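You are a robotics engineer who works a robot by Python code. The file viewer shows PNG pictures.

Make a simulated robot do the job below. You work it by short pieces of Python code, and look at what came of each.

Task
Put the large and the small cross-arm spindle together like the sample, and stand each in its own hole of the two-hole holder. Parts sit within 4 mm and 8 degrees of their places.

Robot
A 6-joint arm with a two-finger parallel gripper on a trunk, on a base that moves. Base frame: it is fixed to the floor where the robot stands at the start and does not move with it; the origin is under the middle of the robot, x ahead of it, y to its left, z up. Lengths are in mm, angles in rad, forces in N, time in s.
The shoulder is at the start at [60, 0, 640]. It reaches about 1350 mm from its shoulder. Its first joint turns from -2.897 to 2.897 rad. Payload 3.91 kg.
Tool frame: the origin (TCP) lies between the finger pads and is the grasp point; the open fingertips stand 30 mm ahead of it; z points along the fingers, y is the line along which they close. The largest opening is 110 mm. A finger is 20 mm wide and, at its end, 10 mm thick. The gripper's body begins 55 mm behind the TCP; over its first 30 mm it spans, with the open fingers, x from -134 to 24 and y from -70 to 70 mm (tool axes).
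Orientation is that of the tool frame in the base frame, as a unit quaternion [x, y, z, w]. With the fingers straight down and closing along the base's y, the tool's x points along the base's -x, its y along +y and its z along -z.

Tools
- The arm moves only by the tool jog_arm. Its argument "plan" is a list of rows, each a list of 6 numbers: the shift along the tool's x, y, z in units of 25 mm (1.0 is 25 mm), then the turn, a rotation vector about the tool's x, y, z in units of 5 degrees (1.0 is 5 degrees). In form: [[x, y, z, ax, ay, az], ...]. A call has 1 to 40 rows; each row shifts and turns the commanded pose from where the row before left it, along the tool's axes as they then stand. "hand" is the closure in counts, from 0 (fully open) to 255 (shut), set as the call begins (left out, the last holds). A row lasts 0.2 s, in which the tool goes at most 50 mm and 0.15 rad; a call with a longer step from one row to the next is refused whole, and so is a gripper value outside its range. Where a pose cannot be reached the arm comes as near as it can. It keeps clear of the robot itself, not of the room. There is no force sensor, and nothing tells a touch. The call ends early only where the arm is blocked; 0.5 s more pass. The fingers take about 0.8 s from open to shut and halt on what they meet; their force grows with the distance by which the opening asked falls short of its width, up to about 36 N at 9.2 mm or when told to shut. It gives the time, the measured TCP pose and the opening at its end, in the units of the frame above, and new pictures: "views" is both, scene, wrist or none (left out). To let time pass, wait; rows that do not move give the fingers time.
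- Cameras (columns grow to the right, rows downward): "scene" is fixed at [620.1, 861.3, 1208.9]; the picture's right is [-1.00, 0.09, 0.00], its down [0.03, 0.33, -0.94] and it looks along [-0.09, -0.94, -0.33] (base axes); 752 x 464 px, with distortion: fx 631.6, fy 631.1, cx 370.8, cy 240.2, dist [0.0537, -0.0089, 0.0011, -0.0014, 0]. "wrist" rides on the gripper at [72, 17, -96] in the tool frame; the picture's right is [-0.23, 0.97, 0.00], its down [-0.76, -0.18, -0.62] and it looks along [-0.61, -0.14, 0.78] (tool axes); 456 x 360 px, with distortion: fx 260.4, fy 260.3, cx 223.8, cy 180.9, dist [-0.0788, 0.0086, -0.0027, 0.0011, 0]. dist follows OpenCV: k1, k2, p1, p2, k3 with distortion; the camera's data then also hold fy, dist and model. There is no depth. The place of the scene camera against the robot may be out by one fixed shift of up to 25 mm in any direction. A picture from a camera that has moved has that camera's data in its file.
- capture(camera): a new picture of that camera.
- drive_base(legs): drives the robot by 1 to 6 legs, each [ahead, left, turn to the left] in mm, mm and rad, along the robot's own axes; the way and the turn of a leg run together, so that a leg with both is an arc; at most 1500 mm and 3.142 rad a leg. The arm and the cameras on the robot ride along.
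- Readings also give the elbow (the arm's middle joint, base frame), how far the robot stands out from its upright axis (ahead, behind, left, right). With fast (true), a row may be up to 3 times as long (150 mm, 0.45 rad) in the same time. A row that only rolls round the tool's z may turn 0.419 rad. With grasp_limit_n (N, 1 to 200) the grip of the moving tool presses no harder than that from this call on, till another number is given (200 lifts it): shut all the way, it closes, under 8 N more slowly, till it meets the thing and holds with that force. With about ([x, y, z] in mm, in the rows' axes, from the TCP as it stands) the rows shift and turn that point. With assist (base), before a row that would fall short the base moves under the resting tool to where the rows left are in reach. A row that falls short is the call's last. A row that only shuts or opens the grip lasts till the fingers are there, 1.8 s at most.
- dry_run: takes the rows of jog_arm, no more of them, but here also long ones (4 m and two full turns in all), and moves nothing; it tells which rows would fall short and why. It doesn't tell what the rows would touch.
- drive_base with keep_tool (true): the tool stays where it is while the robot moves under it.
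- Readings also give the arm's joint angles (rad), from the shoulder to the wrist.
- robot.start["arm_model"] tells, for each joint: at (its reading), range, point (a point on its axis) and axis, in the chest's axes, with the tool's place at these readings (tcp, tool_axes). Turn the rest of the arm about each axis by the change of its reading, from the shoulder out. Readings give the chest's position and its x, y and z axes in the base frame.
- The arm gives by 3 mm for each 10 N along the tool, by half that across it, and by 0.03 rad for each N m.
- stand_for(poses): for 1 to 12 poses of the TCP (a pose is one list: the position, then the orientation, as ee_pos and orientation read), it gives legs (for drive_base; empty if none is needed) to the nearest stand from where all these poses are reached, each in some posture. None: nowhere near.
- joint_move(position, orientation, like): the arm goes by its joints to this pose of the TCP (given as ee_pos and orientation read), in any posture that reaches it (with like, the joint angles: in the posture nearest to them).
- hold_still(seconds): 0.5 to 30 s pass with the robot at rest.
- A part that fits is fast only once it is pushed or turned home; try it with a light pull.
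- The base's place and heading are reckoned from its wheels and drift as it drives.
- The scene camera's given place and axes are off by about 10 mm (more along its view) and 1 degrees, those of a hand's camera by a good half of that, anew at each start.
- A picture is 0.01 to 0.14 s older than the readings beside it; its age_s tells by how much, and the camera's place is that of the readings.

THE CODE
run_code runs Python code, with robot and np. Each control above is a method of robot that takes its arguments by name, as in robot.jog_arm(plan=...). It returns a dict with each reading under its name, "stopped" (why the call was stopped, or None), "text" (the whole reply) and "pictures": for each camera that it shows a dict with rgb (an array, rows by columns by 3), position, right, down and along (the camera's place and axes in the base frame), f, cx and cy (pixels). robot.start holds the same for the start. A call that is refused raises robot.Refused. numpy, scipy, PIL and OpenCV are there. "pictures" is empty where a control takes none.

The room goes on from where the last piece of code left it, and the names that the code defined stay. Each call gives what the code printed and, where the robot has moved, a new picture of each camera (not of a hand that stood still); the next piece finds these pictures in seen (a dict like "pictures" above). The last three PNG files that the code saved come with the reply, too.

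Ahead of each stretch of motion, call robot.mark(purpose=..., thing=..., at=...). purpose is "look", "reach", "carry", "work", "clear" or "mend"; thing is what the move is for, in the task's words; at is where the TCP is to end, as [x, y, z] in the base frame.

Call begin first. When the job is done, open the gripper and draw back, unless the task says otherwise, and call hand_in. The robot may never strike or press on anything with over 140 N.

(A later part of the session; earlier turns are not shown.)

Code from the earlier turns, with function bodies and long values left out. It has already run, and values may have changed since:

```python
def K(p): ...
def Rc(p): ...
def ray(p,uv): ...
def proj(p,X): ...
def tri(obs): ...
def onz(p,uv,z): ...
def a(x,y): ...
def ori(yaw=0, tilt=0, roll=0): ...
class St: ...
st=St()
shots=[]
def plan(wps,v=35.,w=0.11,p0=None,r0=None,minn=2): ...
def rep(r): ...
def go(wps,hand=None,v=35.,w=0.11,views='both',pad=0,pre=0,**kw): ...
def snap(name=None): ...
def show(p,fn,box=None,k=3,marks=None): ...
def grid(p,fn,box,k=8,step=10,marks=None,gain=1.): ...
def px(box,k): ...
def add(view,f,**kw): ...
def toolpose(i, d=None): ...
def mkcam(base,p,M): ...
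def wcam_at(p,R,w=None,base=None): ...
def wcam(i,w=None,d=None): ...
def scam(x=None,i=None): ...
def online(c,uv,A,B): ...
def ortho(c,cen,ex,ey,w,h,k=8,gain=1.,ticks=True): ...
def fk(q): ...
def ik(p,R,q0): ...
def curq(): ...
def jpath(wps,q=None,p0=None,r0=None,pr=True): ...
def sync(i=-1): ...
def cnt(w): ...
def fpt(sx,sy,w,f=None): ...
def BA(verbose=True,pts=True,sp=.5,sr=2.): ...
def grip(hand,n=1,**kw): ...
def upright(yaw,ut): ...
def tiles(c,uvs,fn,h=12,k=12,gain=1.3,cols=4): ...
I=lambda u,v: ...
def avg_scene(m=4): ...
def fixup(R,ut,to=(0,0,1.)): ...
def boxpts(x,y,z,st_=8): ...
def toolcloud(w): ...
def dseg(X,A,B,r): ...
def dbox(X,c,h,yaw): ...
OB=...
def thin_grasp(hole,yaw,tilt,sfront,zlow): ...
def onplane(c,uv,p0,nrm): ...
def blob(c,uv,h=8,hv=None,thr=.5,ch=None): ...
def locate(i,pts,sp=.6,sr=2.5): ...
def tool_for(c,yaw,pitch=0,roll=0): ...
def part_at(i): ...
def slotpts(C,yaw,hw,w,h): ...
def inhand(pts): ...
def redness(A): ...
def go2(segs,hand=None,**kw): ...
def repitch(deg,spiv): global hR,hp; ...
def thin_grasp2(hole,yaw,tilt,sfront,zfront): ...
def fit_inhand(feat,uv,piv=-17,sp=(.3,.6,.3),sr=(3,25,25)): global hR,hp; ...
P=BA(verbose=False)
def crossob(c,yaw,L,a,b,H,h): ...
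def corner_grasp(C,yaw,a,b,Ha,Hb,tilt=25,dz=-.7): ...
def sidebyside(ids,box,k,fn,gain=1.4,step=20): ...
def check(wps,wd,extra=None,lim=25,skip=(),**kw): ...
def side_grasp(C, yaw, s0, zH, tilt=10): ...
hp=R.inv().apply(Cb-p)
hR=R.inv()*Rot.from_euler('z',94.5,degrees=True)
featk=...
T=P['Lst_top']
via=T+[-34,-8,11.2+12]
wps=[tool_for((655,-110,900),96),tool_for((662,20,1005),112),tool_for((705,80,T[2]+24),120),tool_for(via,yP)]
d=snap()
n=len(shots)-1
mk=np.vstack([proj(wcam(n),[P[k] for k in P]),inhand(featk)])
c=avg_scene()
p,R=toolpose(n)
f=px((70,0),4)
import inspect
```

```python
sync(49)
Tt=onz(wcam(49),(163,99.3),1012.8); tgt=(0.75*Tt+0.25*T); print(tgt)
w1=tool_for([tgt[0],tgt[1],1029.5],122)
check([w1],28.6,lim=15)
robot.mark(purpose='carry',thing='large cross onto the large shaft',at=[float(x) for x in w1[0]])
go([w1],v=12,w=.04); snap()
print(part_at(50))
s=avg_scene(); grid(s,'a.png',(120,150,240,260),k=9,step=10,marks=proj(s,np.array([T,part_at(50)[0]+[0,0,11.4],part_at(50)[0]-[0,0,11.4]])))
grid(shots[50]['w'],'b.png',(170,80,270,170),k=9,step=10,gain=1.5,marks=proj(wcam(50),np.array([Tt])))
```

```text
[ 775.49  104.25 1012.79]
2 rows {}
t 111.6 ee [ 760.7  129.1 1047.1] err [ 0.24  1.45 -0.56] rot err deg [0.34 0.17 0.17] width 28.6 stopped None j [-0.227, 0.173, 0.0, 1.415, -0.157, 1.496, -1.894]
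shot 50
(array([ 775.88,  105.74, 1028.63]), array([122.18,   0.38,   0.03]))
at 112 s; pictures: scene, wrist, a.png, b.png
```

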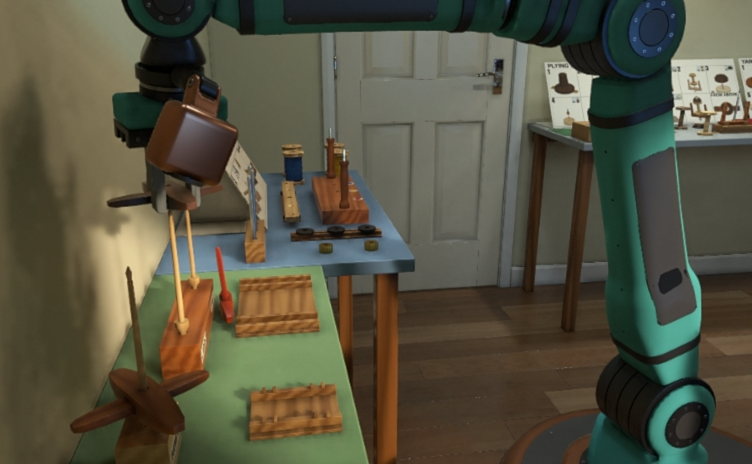

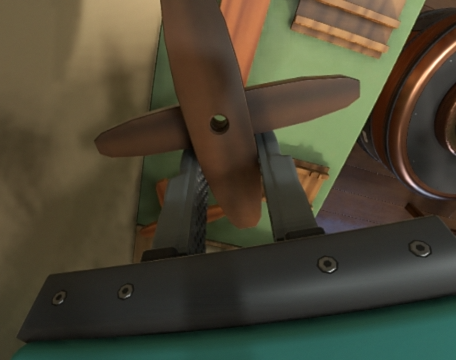

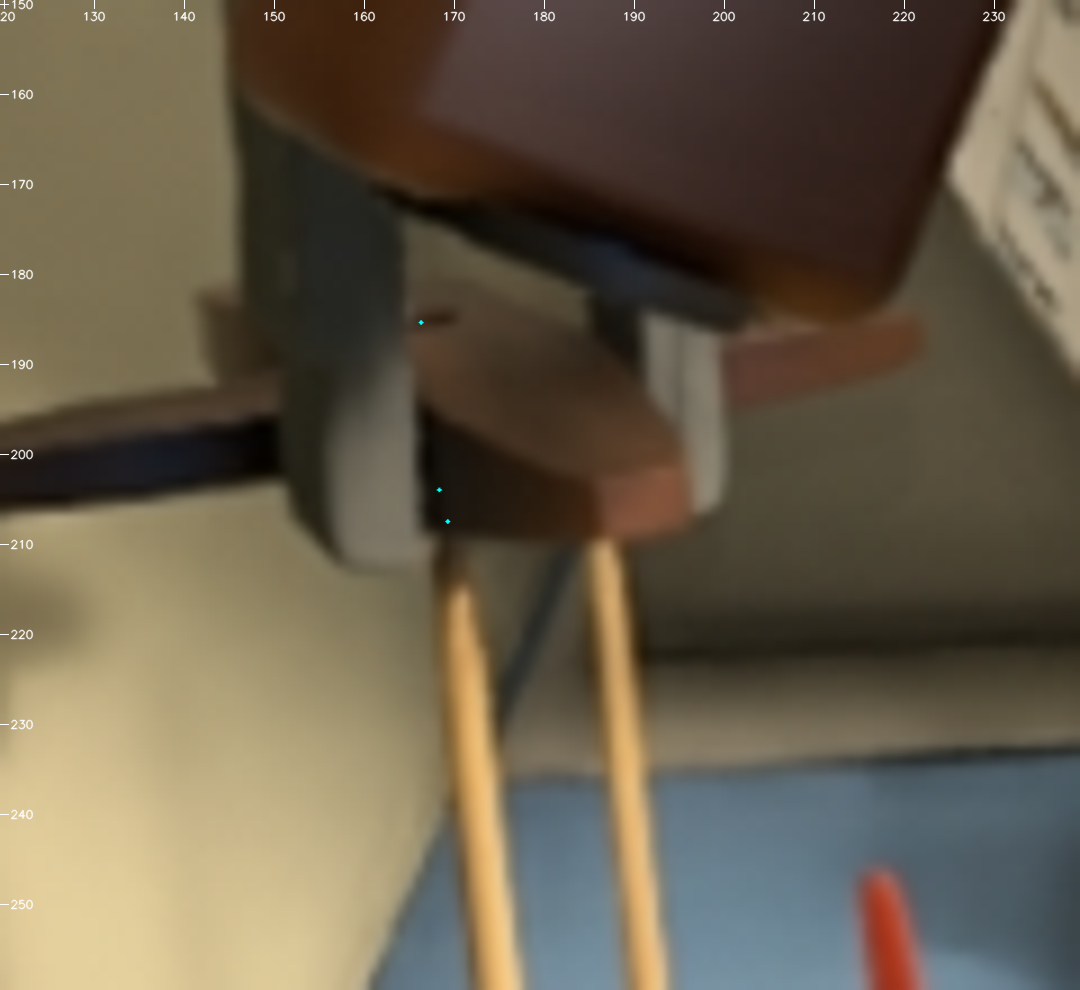

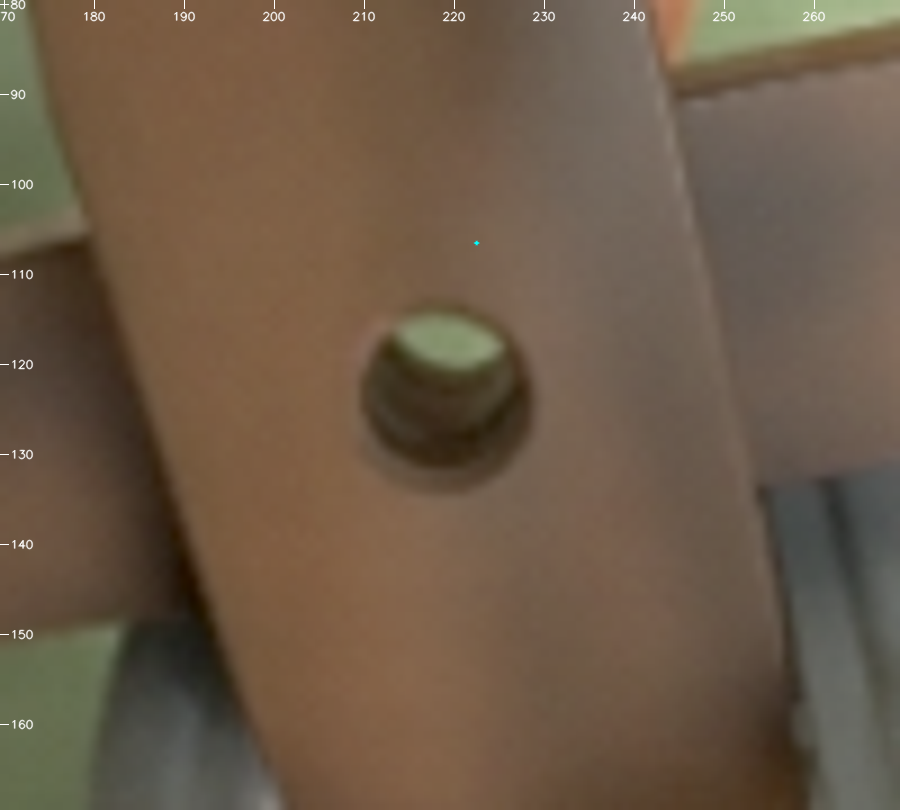

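```python
w1=tool_for([tgt[0]-.2,tgt[1]-.4,1003],122)
robot.mark(purpose='carry',thing='large cross onto the large shaft',at=[float(x) for x in w1[0]])
go([w1],v=5,w=.04); snap()
print(part_at(51))
s=avg_scene(); grid(s,'a.png',(120,170,240,350),k=6,step=10,marks=proj(s,np.array([T,part_at(51)[0]+[0,0,11.4],part_at(51)[0]-[0,0,11.4],P['holeL']])))
grid(shots[51]['w'],'b.png',(170,80,270,170),k=9,step=10,gain=1.5,marks=proj(wcam(51),np.array([Tt])))
```

```text
t 113.6 ee [ 760.   129.9 1021.6] err [-0.26  2.65  0.44] rot err deg [0.34 0.17 0.17] width 28.6 stopped None j [-0.227, 0.169, 0.0, 1.466, -0.157, 1.447, -1.887]
shot 51
(array([ 775.04,  105.63, 1002.74]), array([122.21,   0.38,  -0.01]))
at 114 s; pictures: scene, wrist, a.png, b.png
```

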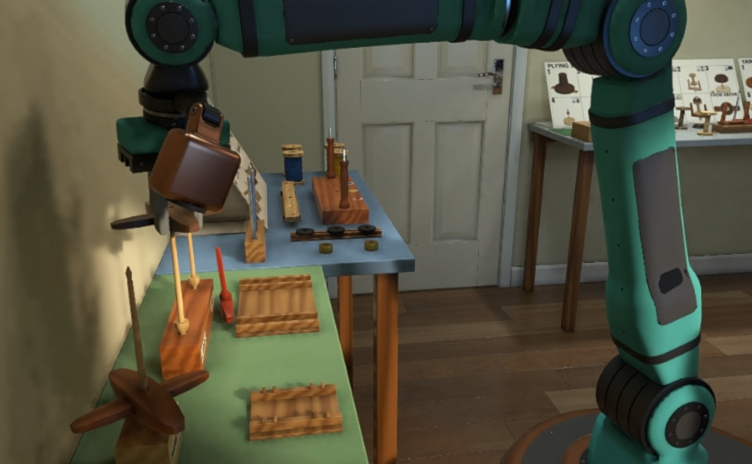

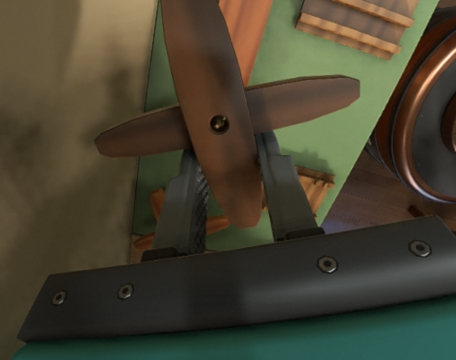

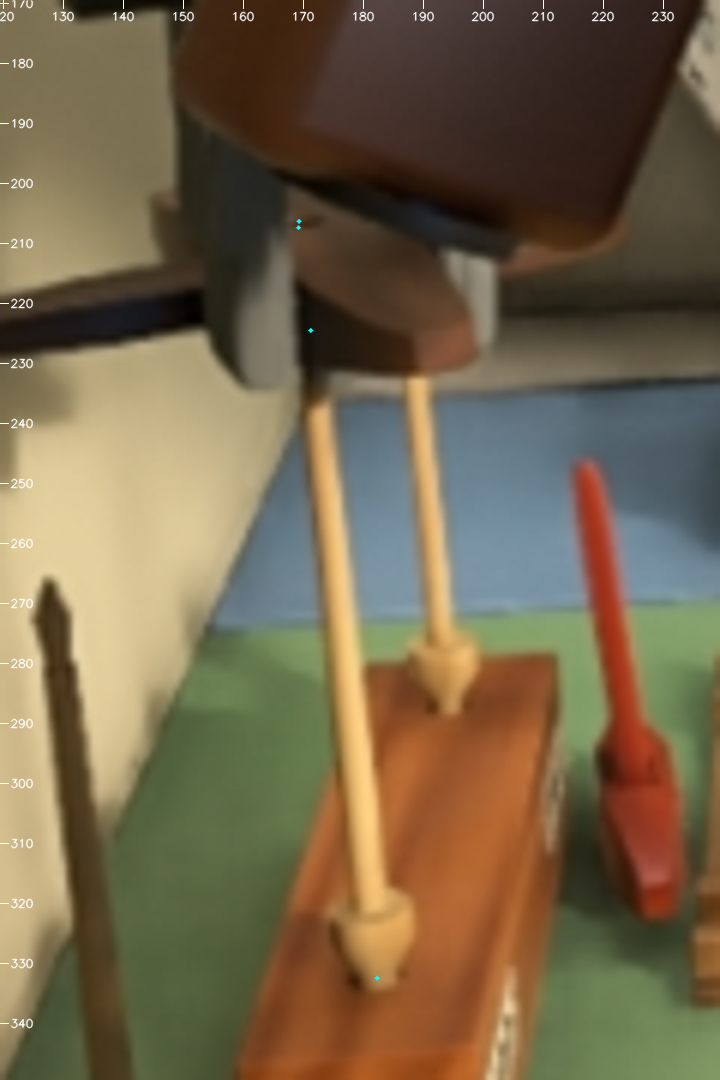

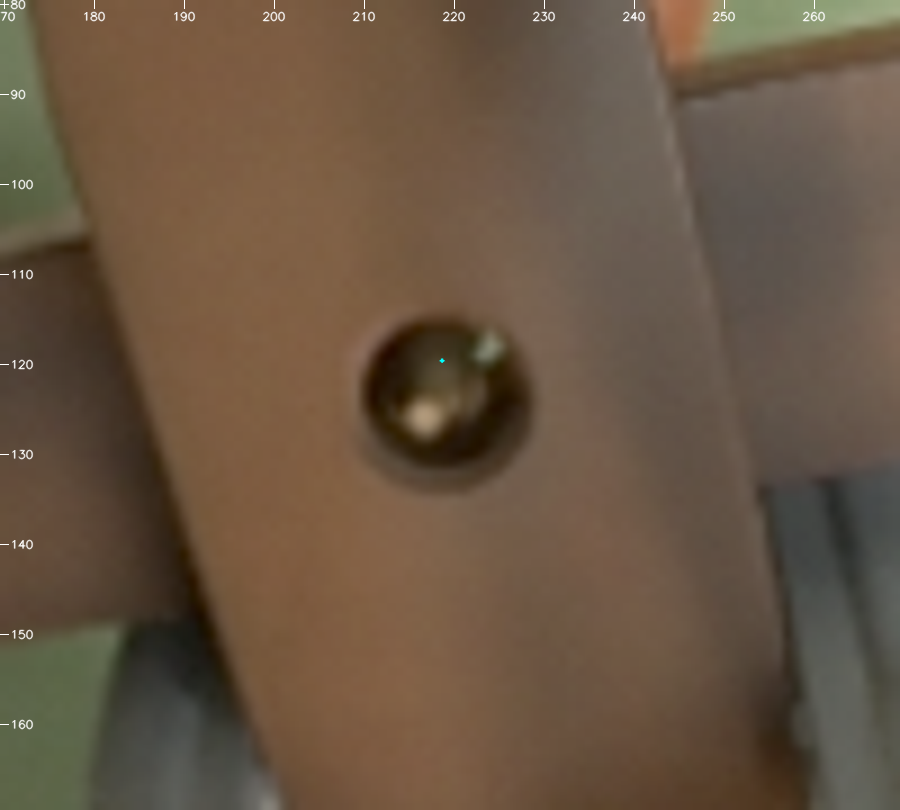

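```python
hl=P['holeL']; print(hl)
w1=tool_for([hl[0]+.1,hl[1]-1.4,890],122)
check([w1],28.6,lim=20,v=12)
robot.mark(purpose='carry',thing='large cross down the large shaft',at=[float(x) for x in w1[0]])
go([w1],v=12,w=.04); snap()
print(part_at(52))
s=avg_scene(); grid(s,'a.png',(120,190,260,370),k=6,step=10,marks=proj(s,np.array([T,part_at(52)[0]+[0,0,11.4],part_at(52)[0]-[0,0,11.4],P['holeL']])))
sidebyside and None
grid(shots[52]['w'],'b.png',(80,0,380,260),k=3,step=20,gain=1.5)
```

```text
[775.23 105.56 846.48]
12 rows {('fing', 'Lstand'): (13.7, 1), ('rail', 'Lstand'): (9.4, 6), ('body', 'Lstand'): (-2.2, 11), ('cam', 'Lstand'): (17.0, 11)}
t 116.3 ee [759.1 129.2 908.6] err [-1.2   1.63  0.44] rot err deg [0.34 0.17 0.17] width 28.6 stopped None j [-0.229, 0.185, 0.0, 1.655, -0.166, 1.248, -1.852]
shot 52
(array([774.12, 105.16, 889.93]), array([122.17,   0.4 ,   0.04]))
at 116 s; pictures: scene, wrist, a.png, b.png
```

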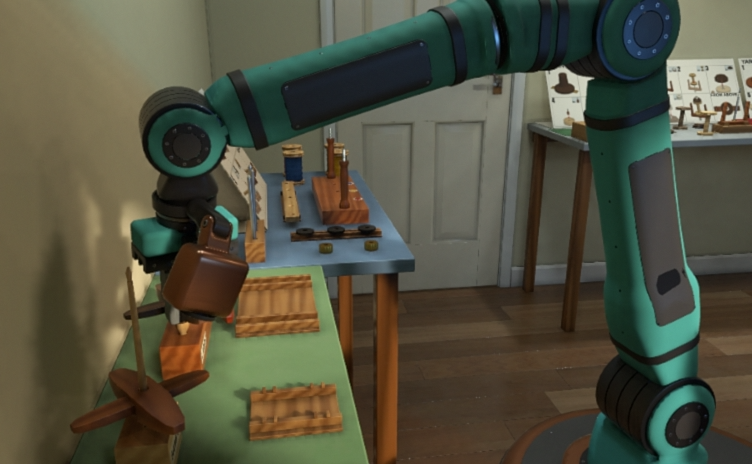

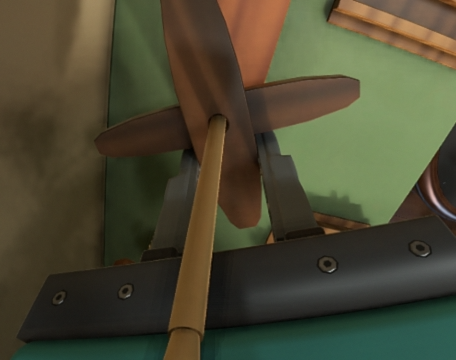

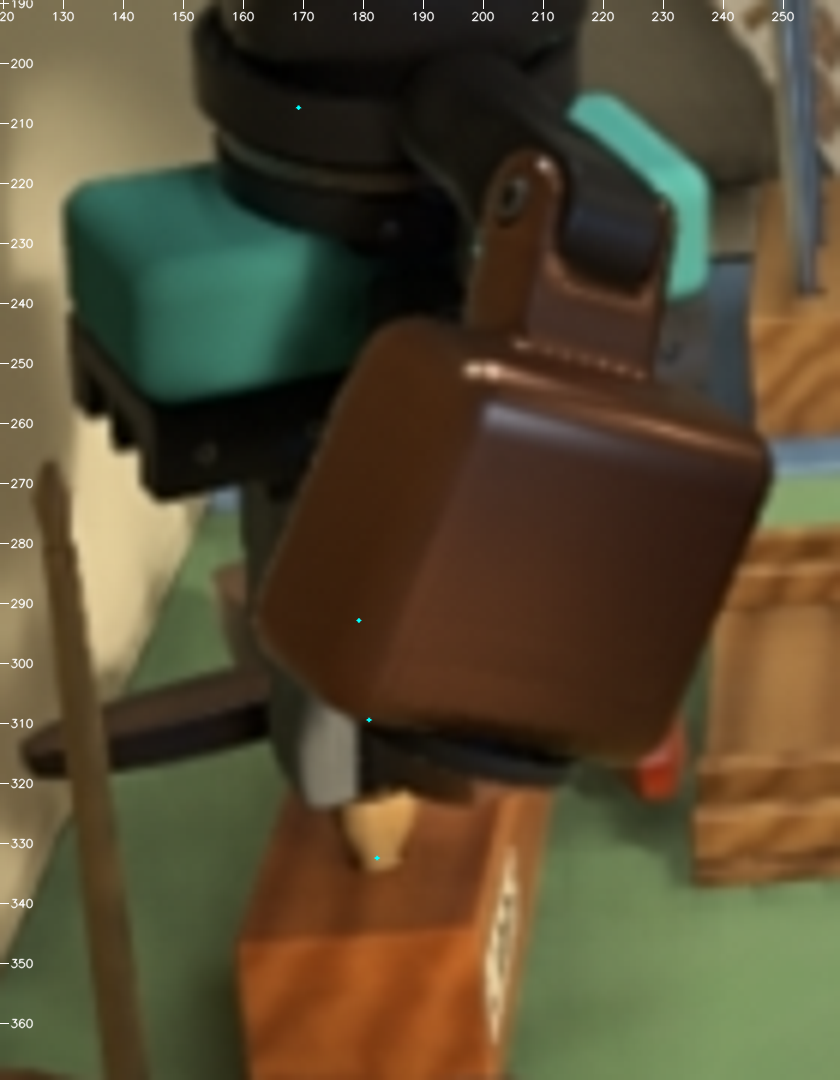

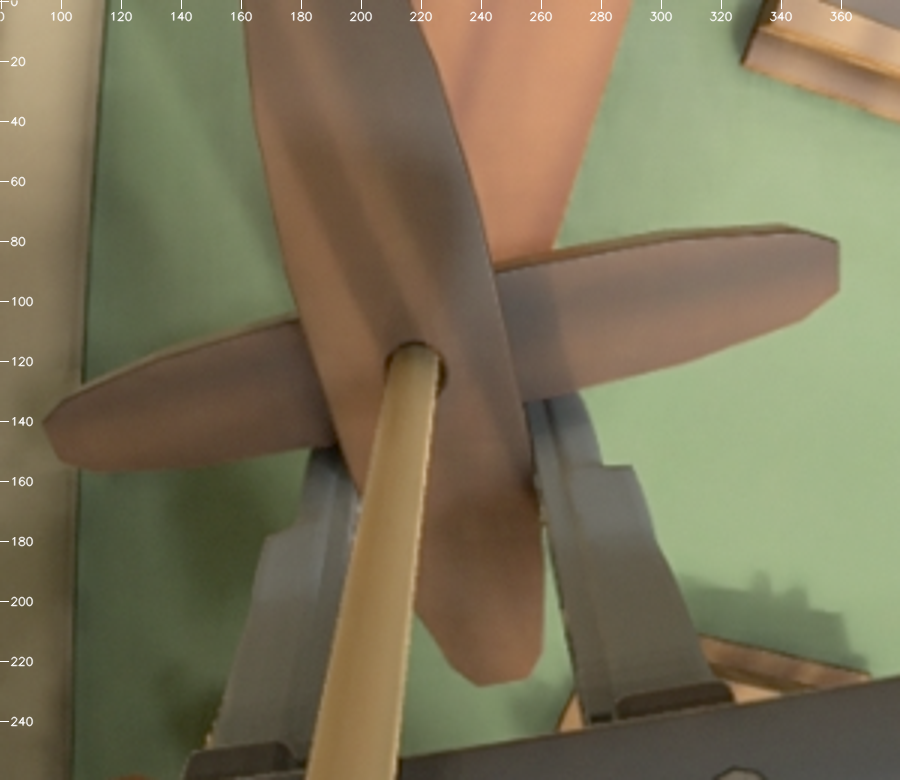

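```python
print(hp, hp+hR.apply([0,0,123]), hp+hR.apply([0,0,139]))
c=wcam(52)
print(proj(c,np.array([[775.3,105.4,z] for z in (901,950,980,1000,1012.8)])))
grid(shots[52]['w'],'b.png',(100,200,300,360),k=5,step=20,gain=1.5)
# earlier scene pictures which show the camera side of the hand
for i in range(50):
    p_,R_=toolpose(i); d=(scam()['position']-p_); d/=np.linalg.norm(d)
    print(i,R_.inv().apply(d).round(2),end='; ')
```

```text
[24.29 -0.37 22.65] [ 45.37  -0.6  -98.53] [  48.11   -0.63 -114.29]
[[215.8  123.76]
 [206.24 173.27]
 [192.79 244.04]
 [173.82 346.28]
 [151.42 471.53]]
0 [-0.34  0.9  -0.27]; 1 [-0.22  0.9  -0.39]; 2 [-0.26  0.91 -0.31]; 3 [-0.98 -0.05  0.21]; 4 [-0.99 -0.05  0.16]; 5 [-0.99 -0.06  0.16]; 6 [-0.18 -0.7  -0.7 ]; 7 [-0.21 -0.64 -0.74]; 8 [-0.19 -0.64 -0.74]; 9 [-0.16 -0.63 -0.76]; 10 [-0.17 -0.64 -0.75]; 11 [-0.98  0.02  0.21]; 12 [-0.99  0.02  0.16]; 13 [-0.99  0.02  0.16]; 14 [-0.17 -0.77 -0.61]; 15 [-0.19 -0.73 -0.65]; 16 [-0.17 -0.73 -0.67]; 17 [-0.15 -0.72 -0.68]; 18 [-0.15 -0.72 -0.67]; 19 [-0.93 -0.02  0.37]; 20 [-0.94 -0.03  0.34]; 21 [-0.94 -0.03  0.34]; 22 [-0.94 -0.03  0.34]; 23 [-0.39  0.9  -0.21]; 24 [-0.36  0.91 -0.22]; 25 [-0.34  0.91 -0.24]; 26 [-0.33  0.91 -0.25]; 27 [-0.17  0.97 -0.19]; 28 [-0.1   0.97 -0.22]; 29 [ 0.22  0.88 -0.41]; 30 [ 0.79 -0.04 -0.61]; 31 [ 0.77 -0.04 -0.64]; 32 [ 0.76 -0.04 -0.64]; 33 [-0.16  0.94 -0.31]; 34 [-0.14  0.93 -0.33]; 35 [-0.1   0.94 -0.34]; 36 [-0.13  0.94 -0.32]; 37 [-0.11  0.94 -0.33]; 38 [-0.1   0.93 -0.34]; 39 [-0.1   0.93 -0.34]; 40 [-0.52 -0.61 -0.6 ]; 41 [-0.5  -0.6  -0.62]; 42 [-0.5  -0.6  -0.62]; 43 [-0.51 -0.61 -0.6 ]; 44 [-0.67 -0.59 -0.45]; 45 [-0.87  0.   -0.49]; 46 [-0.86  0.01 -0.51]; 47 [-0.86  0.01 -0.51]; 48 [-0.87  0.01 -0.49]; 49 [-0.85 -0.36 -0.38];
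at 116 s; pictures: b.png
```

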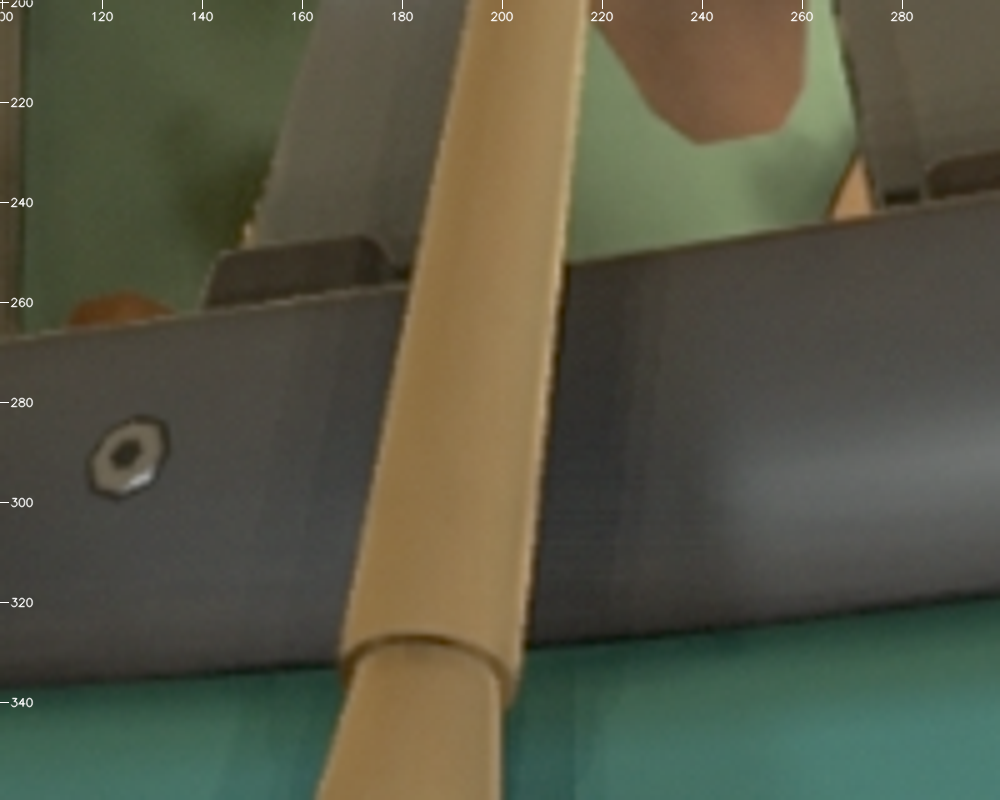

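```python
i=38;p_,R_=toolpose(i)
L=np.array([hp+hR.apply([0,0,z]) for z in (60,80,100,123,139,145)])
c=scam(None,i);U=proj(c,p_+R_.apply(L));print(U)
u0,v0=U.mean(0).astype(int)
grid(c,'a.png',(u0-70,v0-70,u0+60,v0+60),k=7,step=20,marks=U,gain=1.6)
```

```text
[[307.55 244.99]
 [312.27 234.45]
 [317.02 223.82]
 [322.53 211.48]
 [326.39 202.82]
 [327.85 199.56]]
at 116 s; pictures: a.png
```

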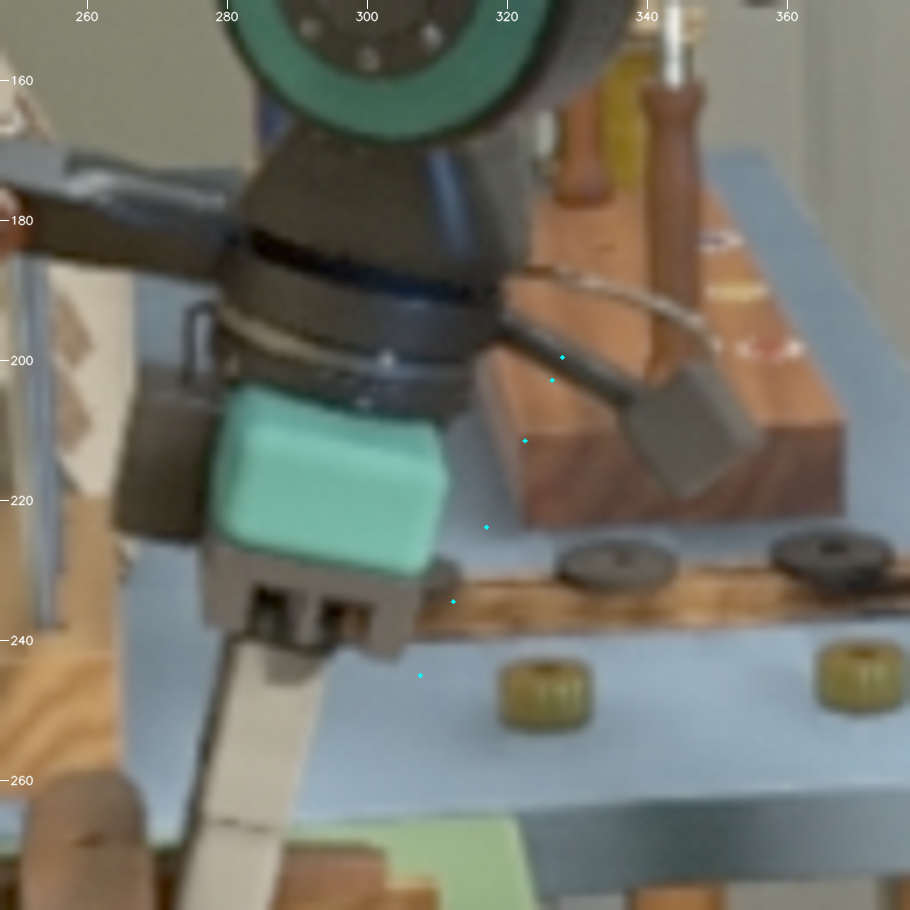

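```python
w1=tool_for([hl[0]+.8,hl[1]-1.2,873.0],122)
robot.mark(purpose='work',thing='seat the large cross on the shaft collar',at=[float(x) for x in w1[0]])
go([w1],v=5,w=.04); snap()
print(part_at(53))
s=avg_scene(); grid(s,'a.png',(110,270,240,370),k=8,step=10,marks=proj(s,np.array([part_at(53)[0]+[0,0,11.4],part_at(53)[0]-[0,0,11.4],P['holeL']])),gain=1.4)
A=np.hstack([shots[52]['w']['rgb'][40:250,80:380],shots[53]['w']['rgb'][40:250,80:380]])
grid(A,'b.png',(0,0,600,210),k=2,step=50,gain=1.5)
```

```text
t 117.7 ee [759.3 128.7 892.9] err [-1.7   0.93  1.74] rot err deg [0.18 0.12 0.11] width 28.6 stopped None j [-0.23, 0.192, 0.0, 1.676, -0.169, 1.218, -1.845]
shot 53
(array([774.47, 105.52, 874.69]), array([122.11,   0.19,  -0.02]))
at 118 s; pictures: scene, wrist, a.png, b.png
```

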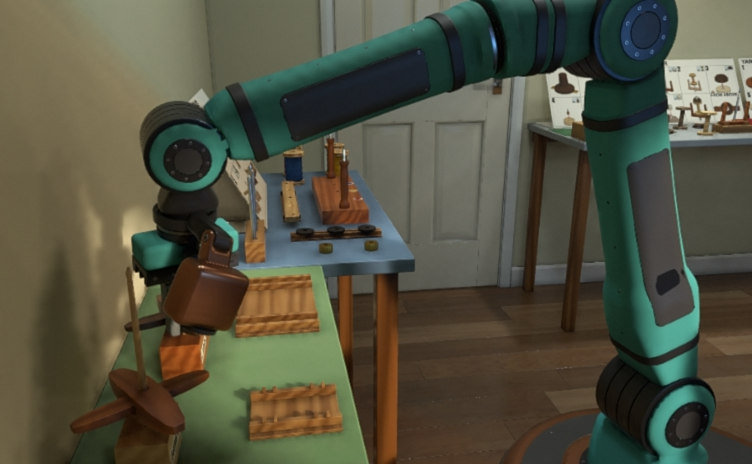

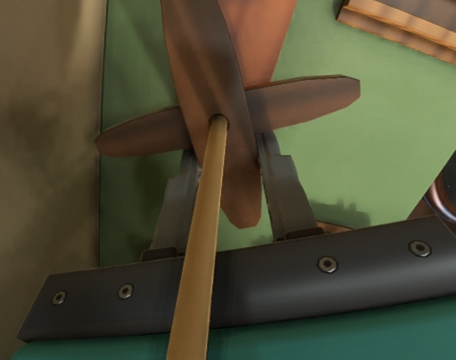

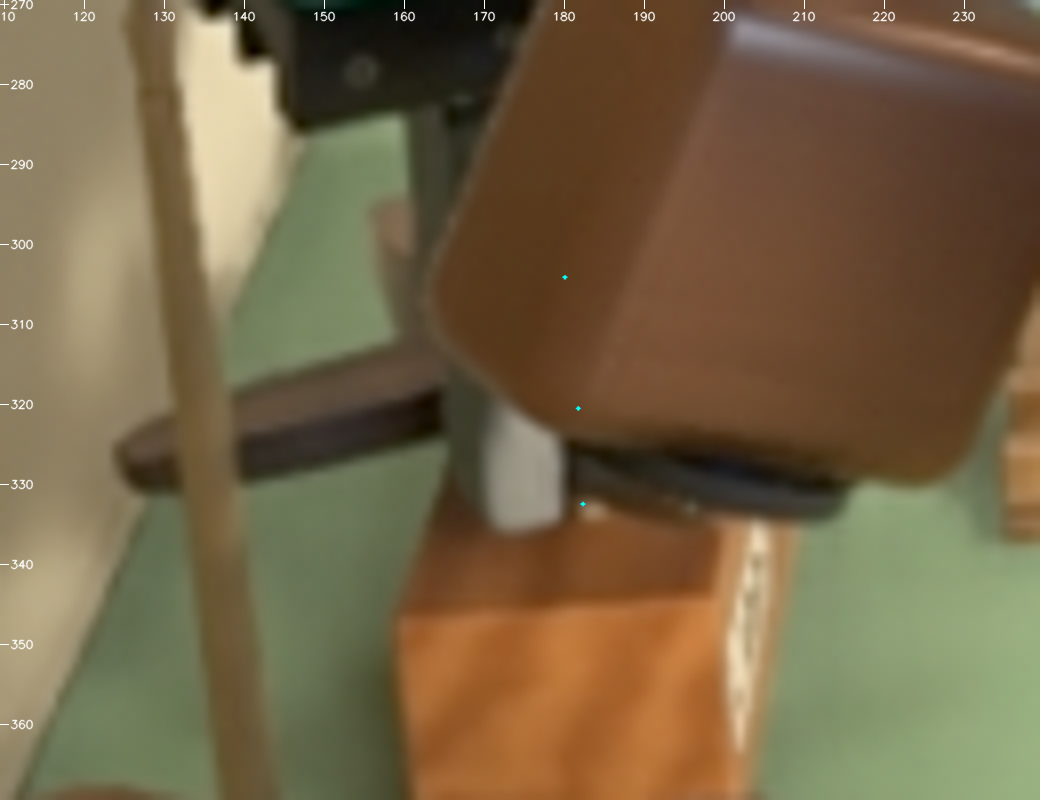

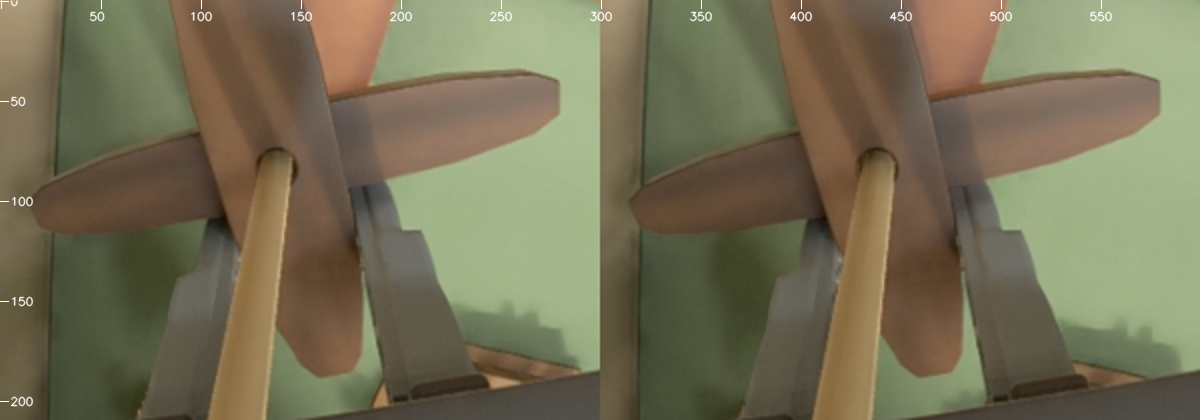

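```python
OB['brown']=crossob([775.2,105.5,874.5],32,64,14.5,11,11.5,5)
s=avg_scene()
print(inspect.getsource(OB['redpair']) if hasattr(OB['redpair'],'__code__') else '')
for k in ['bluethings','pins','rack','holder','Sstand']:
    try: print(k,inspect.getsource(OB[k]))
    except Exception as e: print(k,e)
pc,Rc_=st.p.copy(),st.R
def thin_pose(cpt,yaw,tilt,back=0,off=(0,0,25.)):
    R=ori(yaw,tilt);return np.array(cpt,float)-R.apply(np.array(off)+[0,0,back]),R
up=(pc+[-1,1.5,48],Rc_)
mid=(np.array([660,120,985.]),ori(85,10))
mid2=(np.array([640,10,955.]),ori(35,42))
for t0 in (55,60,65):
    pre=thin_pose([745,-50,857],10.5,t0,back=45)
    wps=[up,mid,mid2,pre]
    jpath(wps);check(wps,44,lim=25)
    jpath([thin_pose([745,-50,857],10.5,t0)],q=jpath(wps,pr=False),p0=pre[0],r0=pre[1])
```

```text
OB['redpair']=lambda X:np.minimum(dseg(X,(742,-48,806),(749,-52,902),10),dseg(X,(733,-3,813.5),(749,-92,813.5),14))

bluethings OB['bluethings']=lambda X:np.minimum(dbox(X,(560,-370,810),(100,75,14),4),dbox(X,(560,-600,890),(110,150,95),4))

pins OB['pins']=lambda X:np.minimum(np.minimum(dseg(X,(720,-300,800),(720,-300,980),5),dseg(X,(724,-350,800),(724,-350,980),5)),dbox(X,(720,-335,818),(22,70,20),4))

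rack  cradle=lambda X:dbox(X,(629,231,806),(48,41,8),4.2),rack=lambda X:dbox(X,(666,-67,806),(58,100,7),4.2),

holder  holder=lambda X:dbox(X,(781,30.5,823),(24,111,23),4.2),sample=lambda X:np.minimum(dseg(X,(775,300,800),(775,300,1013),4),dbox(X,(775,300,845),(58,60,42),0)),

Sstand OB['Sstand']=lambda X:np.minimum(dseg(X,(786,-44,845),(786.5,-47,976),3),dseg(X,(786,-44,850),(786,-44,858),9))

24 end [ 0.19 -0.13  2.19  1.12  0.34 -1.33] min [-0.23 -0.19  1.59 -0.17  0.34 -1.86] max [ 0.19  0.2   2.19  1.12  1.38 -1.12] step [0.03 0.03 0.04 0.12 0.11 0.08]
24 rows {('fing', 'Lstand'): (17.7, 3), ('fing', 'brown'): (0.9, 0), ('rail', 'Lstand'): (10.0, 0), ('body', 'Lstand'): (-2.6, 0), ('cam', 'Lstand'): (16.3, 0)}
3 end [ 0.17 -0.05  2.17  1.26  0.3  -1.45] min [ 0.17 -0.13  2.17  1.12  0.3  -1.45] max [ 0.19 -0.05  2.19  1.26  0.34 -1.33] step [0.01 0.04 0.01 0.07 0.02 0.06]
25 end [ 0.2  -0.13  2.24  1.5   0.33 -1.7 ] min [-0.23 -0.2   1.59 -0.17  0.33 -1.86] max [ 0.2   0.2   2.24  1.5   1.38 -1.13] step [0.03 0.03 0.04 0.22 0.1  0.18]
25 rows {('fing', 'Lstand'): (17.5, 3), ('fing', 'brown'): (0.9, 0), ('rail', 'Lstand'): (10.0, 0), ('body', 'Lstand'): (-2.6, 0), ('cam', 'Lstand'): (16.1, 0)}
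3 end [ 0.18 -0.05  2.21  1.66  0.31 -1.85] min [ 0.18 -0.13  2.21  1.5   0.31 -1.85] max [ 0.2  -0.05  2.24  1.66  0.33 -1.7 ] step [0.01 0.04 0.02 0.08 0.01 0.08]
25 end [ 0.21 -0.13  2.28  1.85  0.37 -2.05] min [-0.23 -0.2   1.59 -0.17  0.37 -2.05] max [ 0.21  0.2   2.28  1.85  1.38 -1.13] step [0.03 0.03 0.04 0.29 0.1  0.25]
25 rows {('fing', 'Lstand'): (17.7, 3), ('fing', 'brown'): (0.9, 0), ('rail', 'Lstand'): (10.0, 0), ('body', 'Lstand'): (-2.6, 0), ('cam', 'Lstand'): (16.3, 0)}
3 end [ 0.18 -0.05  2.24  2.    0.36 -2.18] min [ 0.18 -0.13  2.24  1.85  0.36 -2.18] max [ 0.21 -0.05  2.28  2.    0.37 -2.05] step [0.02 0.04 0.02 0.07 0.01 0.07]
at 118 s; pictures: none, as the robot has not moved
```

```python
robot.mark(purpose='clear',thing='large spindle',at=[float(x) for x in up[0]])
grip(cnt(44),n=2)
pre=thin_pose([745,-50,857],10.5,60,back=48)
go([(pc+[-1,1.5,52],Rc_)],v=25,views='none')
robot.mark(purpose='mend',thing='fallen small thin arm',at=[float(x) for x in pre[0]])
go([mid,mid2,pre],v=35,w=.10); snap()
s=avg_scene(); grid(s,'a.png',(90,190,330,400),k=5,step=20,gain=1.2)
grid(shots[54]['w'],'b.png',(0,0,456,360),k=2,step=20,gain=1.3)
```

```text
t 118.5 ee [760.5 130.4 890.3] err [-0.5   2.63 -0.86] rot err deg [0.18 0.12 0.11] width 44.1 stopped None j [-0.23, 0.194, 0.0, 1.676, -0.171, 1.216, -1.843]
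t 119.9 ee [759.7 131.7 941.9] err [-0.3   2.43 -1.26] rot err deg [0.18 0.12 0.11] width 44.1 stopped None j [-0.232, 0.176, 0.0, 1.6, -0.166, 1.307, -1.859]
t 126.3 ee [681.8 -58.7 893.1] err [-1.04  2.82 -0.4 ] rot err deg [0.37 0.26 0.07] width 44.1 stopped None j [0.202, -0.147, 0.0, 2.244, 1.475, 0.339, -1.667]
shot 54
at 126 s; pictures: scene, wrist, a.png, b.png
```

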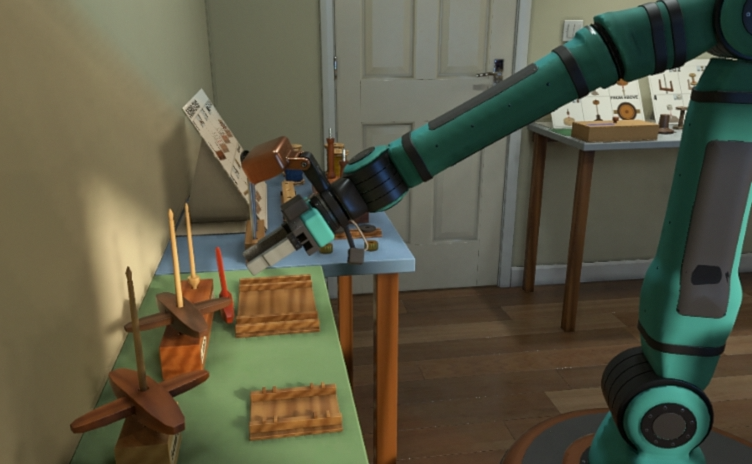

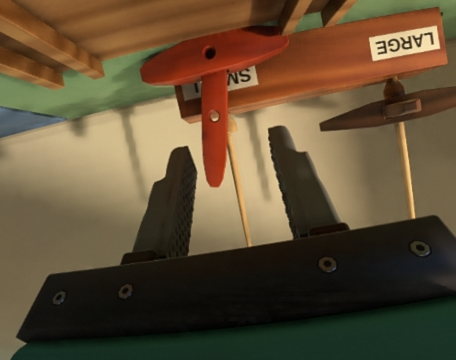

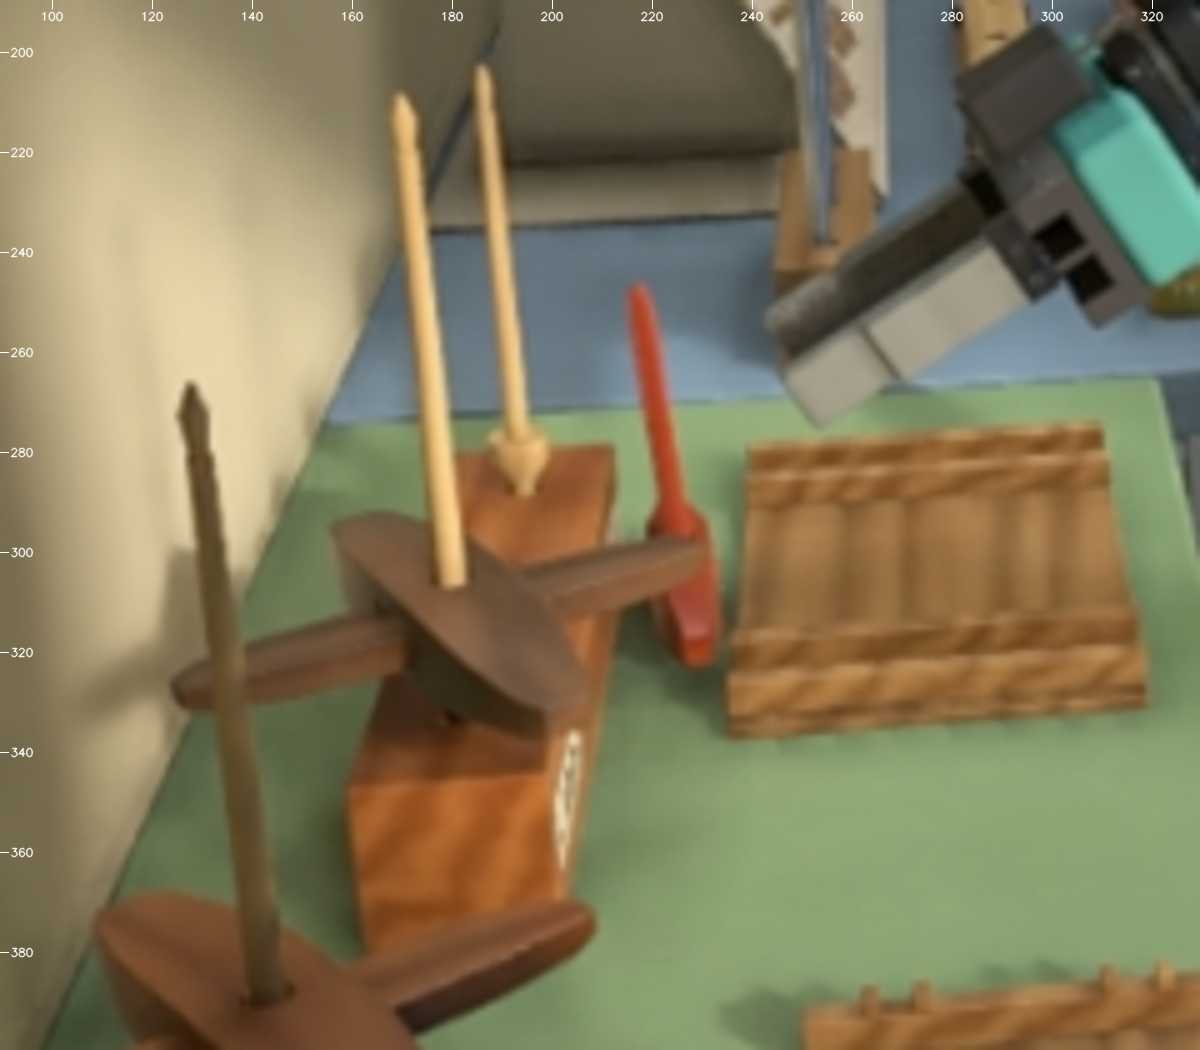

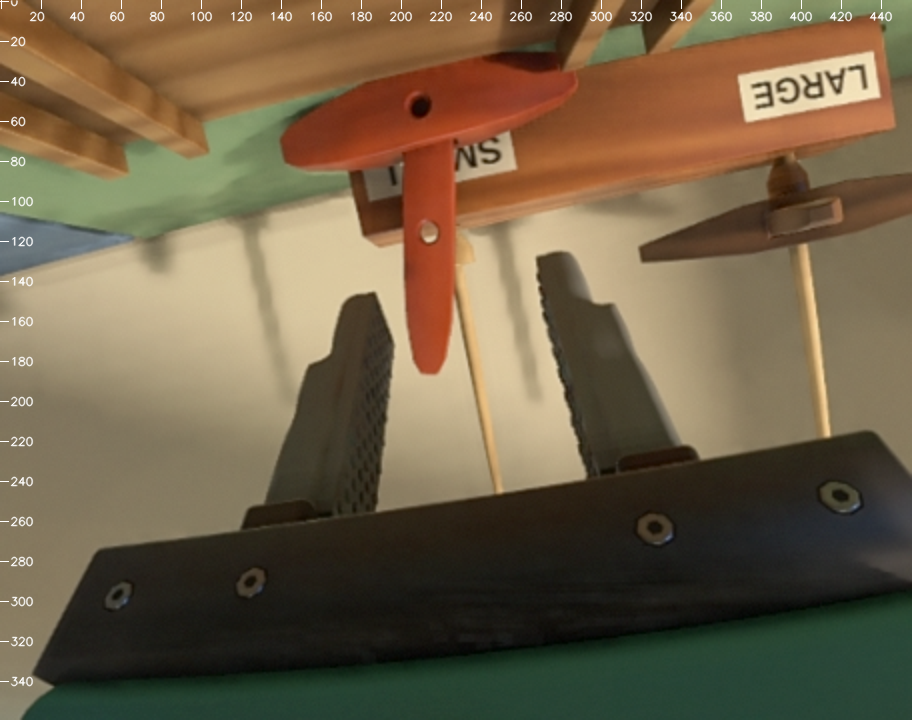

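```python
print({k:v.round(1) for k,v in P.items()})
c=wcam(54)
names=list(P.keys());U=proj(c,np.array([P[k] for k in names]))
print({k:u.round(1) for k,u in zip(names,U) if 0<u[0]<456 and 0<u[1]<360})
grid(shots[54]['w'],'a.png',(130,15,300,200),k=6,step=10,gain=1.4,marks=U)
grid(shots[54]['w'],'b.png',(290,0,456,150),k=6,step=10,gain=1.4,marks=U)
s54=avg_scene(8); grid(s54,'c.png',(200,235,250,330),k=11,step=10,gain=1.2)
```

```text
{'rack_pm': array([600.5,  28.3, 801.6]), 'rthick_h': array([627.2,   4.6, 833.3]), 'bthin_h': array([696.6,  10. , 824.1]), 'Ltop': array([610. , 128.3, 818. ]), 'Stop': array([664.1, 158.8, 817.8]), 'sm1': array([764.1, -75.3, 815.6]), 'sm2': array([759.4, -16.5, 816.1]), 'sm3': array([759.7, -16.7, 833.8]), 'sm4': array([763.9, -75.2, 834. ]), 'lg2': array([748.7, 132.7, 815.6]), 'lg3': array([749.3, 132.8, 833.6]), 'hold_b_p': array([748.3, 137.8, 801.8]), 'hold_b_m': array([765.1, -80.7, 801.3]), 'hold_t_m': array([765.2, -80.1, 845.8]), 'hold_t_p': array([749.7, 137.9, 846.2]), 'hold_t_pp': array([796.3, 141.1, 846. ]), 'holeL': array([775.2, 105.6, 846.5]), 'screwL': array([772.9, 149.1, 803.3]), 'Lfoot': array([595.6, 334. , 818. ]), 'Sfoot': array([651.5, 329.7, 818.4]), 'crad_pm': array([578.6, 268.7, 802.2]), 'crad_mm': array([584.6, 185.6, 801.1]), 'sa1': array([749. , 265. , 813.5]), 'sa2': array([744.5, 332.8, 814.3]), 'sa3': array([745.2, 331.7, 835.6]), 'sa4': array([750.1, 266.2, 835.6]), 'lg1': array([752.7,  74.5, 815.4]), 'lg4': array([753.2,  74.4, 833.6]), 'rthin_h': array([ 637.7, -144.5,  822.4]), 'rack_mm': array([ 615.1, -172.4,  801.6]), 'bthick_h': array([ 707.3, -139.4,  836.5]), 'holeS': array([785.4, -43.3, 846.6]), 'screwS': array([774.7, 255.7, 803.2]), 'sb_b': array([751.4, 264.5, 801.1]), 'sb_t': array([750.5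, 263.1, 846.2]), 'sb_t2': array([746.5, 335.1, 845.9]), 'collarL': array([599.4, 277.8, 818.5]), 'hold_t_mp': array([811.7, -76.7, 845.9]), 'rack_pp': array([719.4,  36.8, 802.3]), 'collarS': array([656.3, 273.6, 819. ]), 'Lst_top': array([ 775.3,  105.4, 1012.8]), 'rt_e1': array([ 638.4, -196. ,  820.8]), 'rt_e2': array([ 644.4, -195.8,  821. ]), 'rail_a': array([ 614.8, -163.9,  814.2]), 'rail_b': array([ 612.5, -136. ,  814.1]), 'bk_e1': array([ 707.2, -207. ,  829. ]), 'bk_e2': array([ 718. , -206.1,  829.3]), 'Sst_top': array([786.4, -44. , 977.3]), 'rtop': array([705.3, -71.9, 895.3]), 'rk1': array([727.2,   0.7, 814.8]), 'rk2': array([ 744.4, -101.3,  818.3]), 'bt_a': array([687.9,  75. , 814.1]), 'bt_b': array([695.8,  75.1, 813.8])}
{'bthin_h': array([327.6,  25.2]), 'sm1': array([179.2,  75. ]), 'sm2': array([254.9,  58.4]), 'sm3': array([259.4,  81.9]), 'sm4': array([184.7,  98.8]), 'lg2': array([438.3,  22.5]), 'lg3': array([441.1,  45.8]), 'hold_b_p': array([441.2,   4. ]), 'hold_b_m': array([168.3,  58.2]), 'hold_t_m': array([182.1, 115.6]), 'hold_t_p': array([448.1,  60.9]), 'hold_t_pp': array([409.2,  75. ]), 'holeL': array([392. ,  75.8]), 'screwL': array([428.9,  18.3]), 'lg1': array([370. ,  34.4]), 'lg4': array([373.5,  58.4]), 'bthick_h': array([ 66.1, 109.3]), 'holeS': array([226.3, 110.5]), 'hold_t_mp': array([189.8, 121.2]), 'rack_pp': array([344.1,   0.4]), 'Lst_top': array([411.9, 251.1]), 'Sst_top': array([255.1, 251.5]), 'rtop': array([206.8, 185.3]), 'rk1': array([289.8,  34.7]), 'rk2': array([140.5,  79. ])}
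at 126 s; pictures: a.png, b.png, c.png
```

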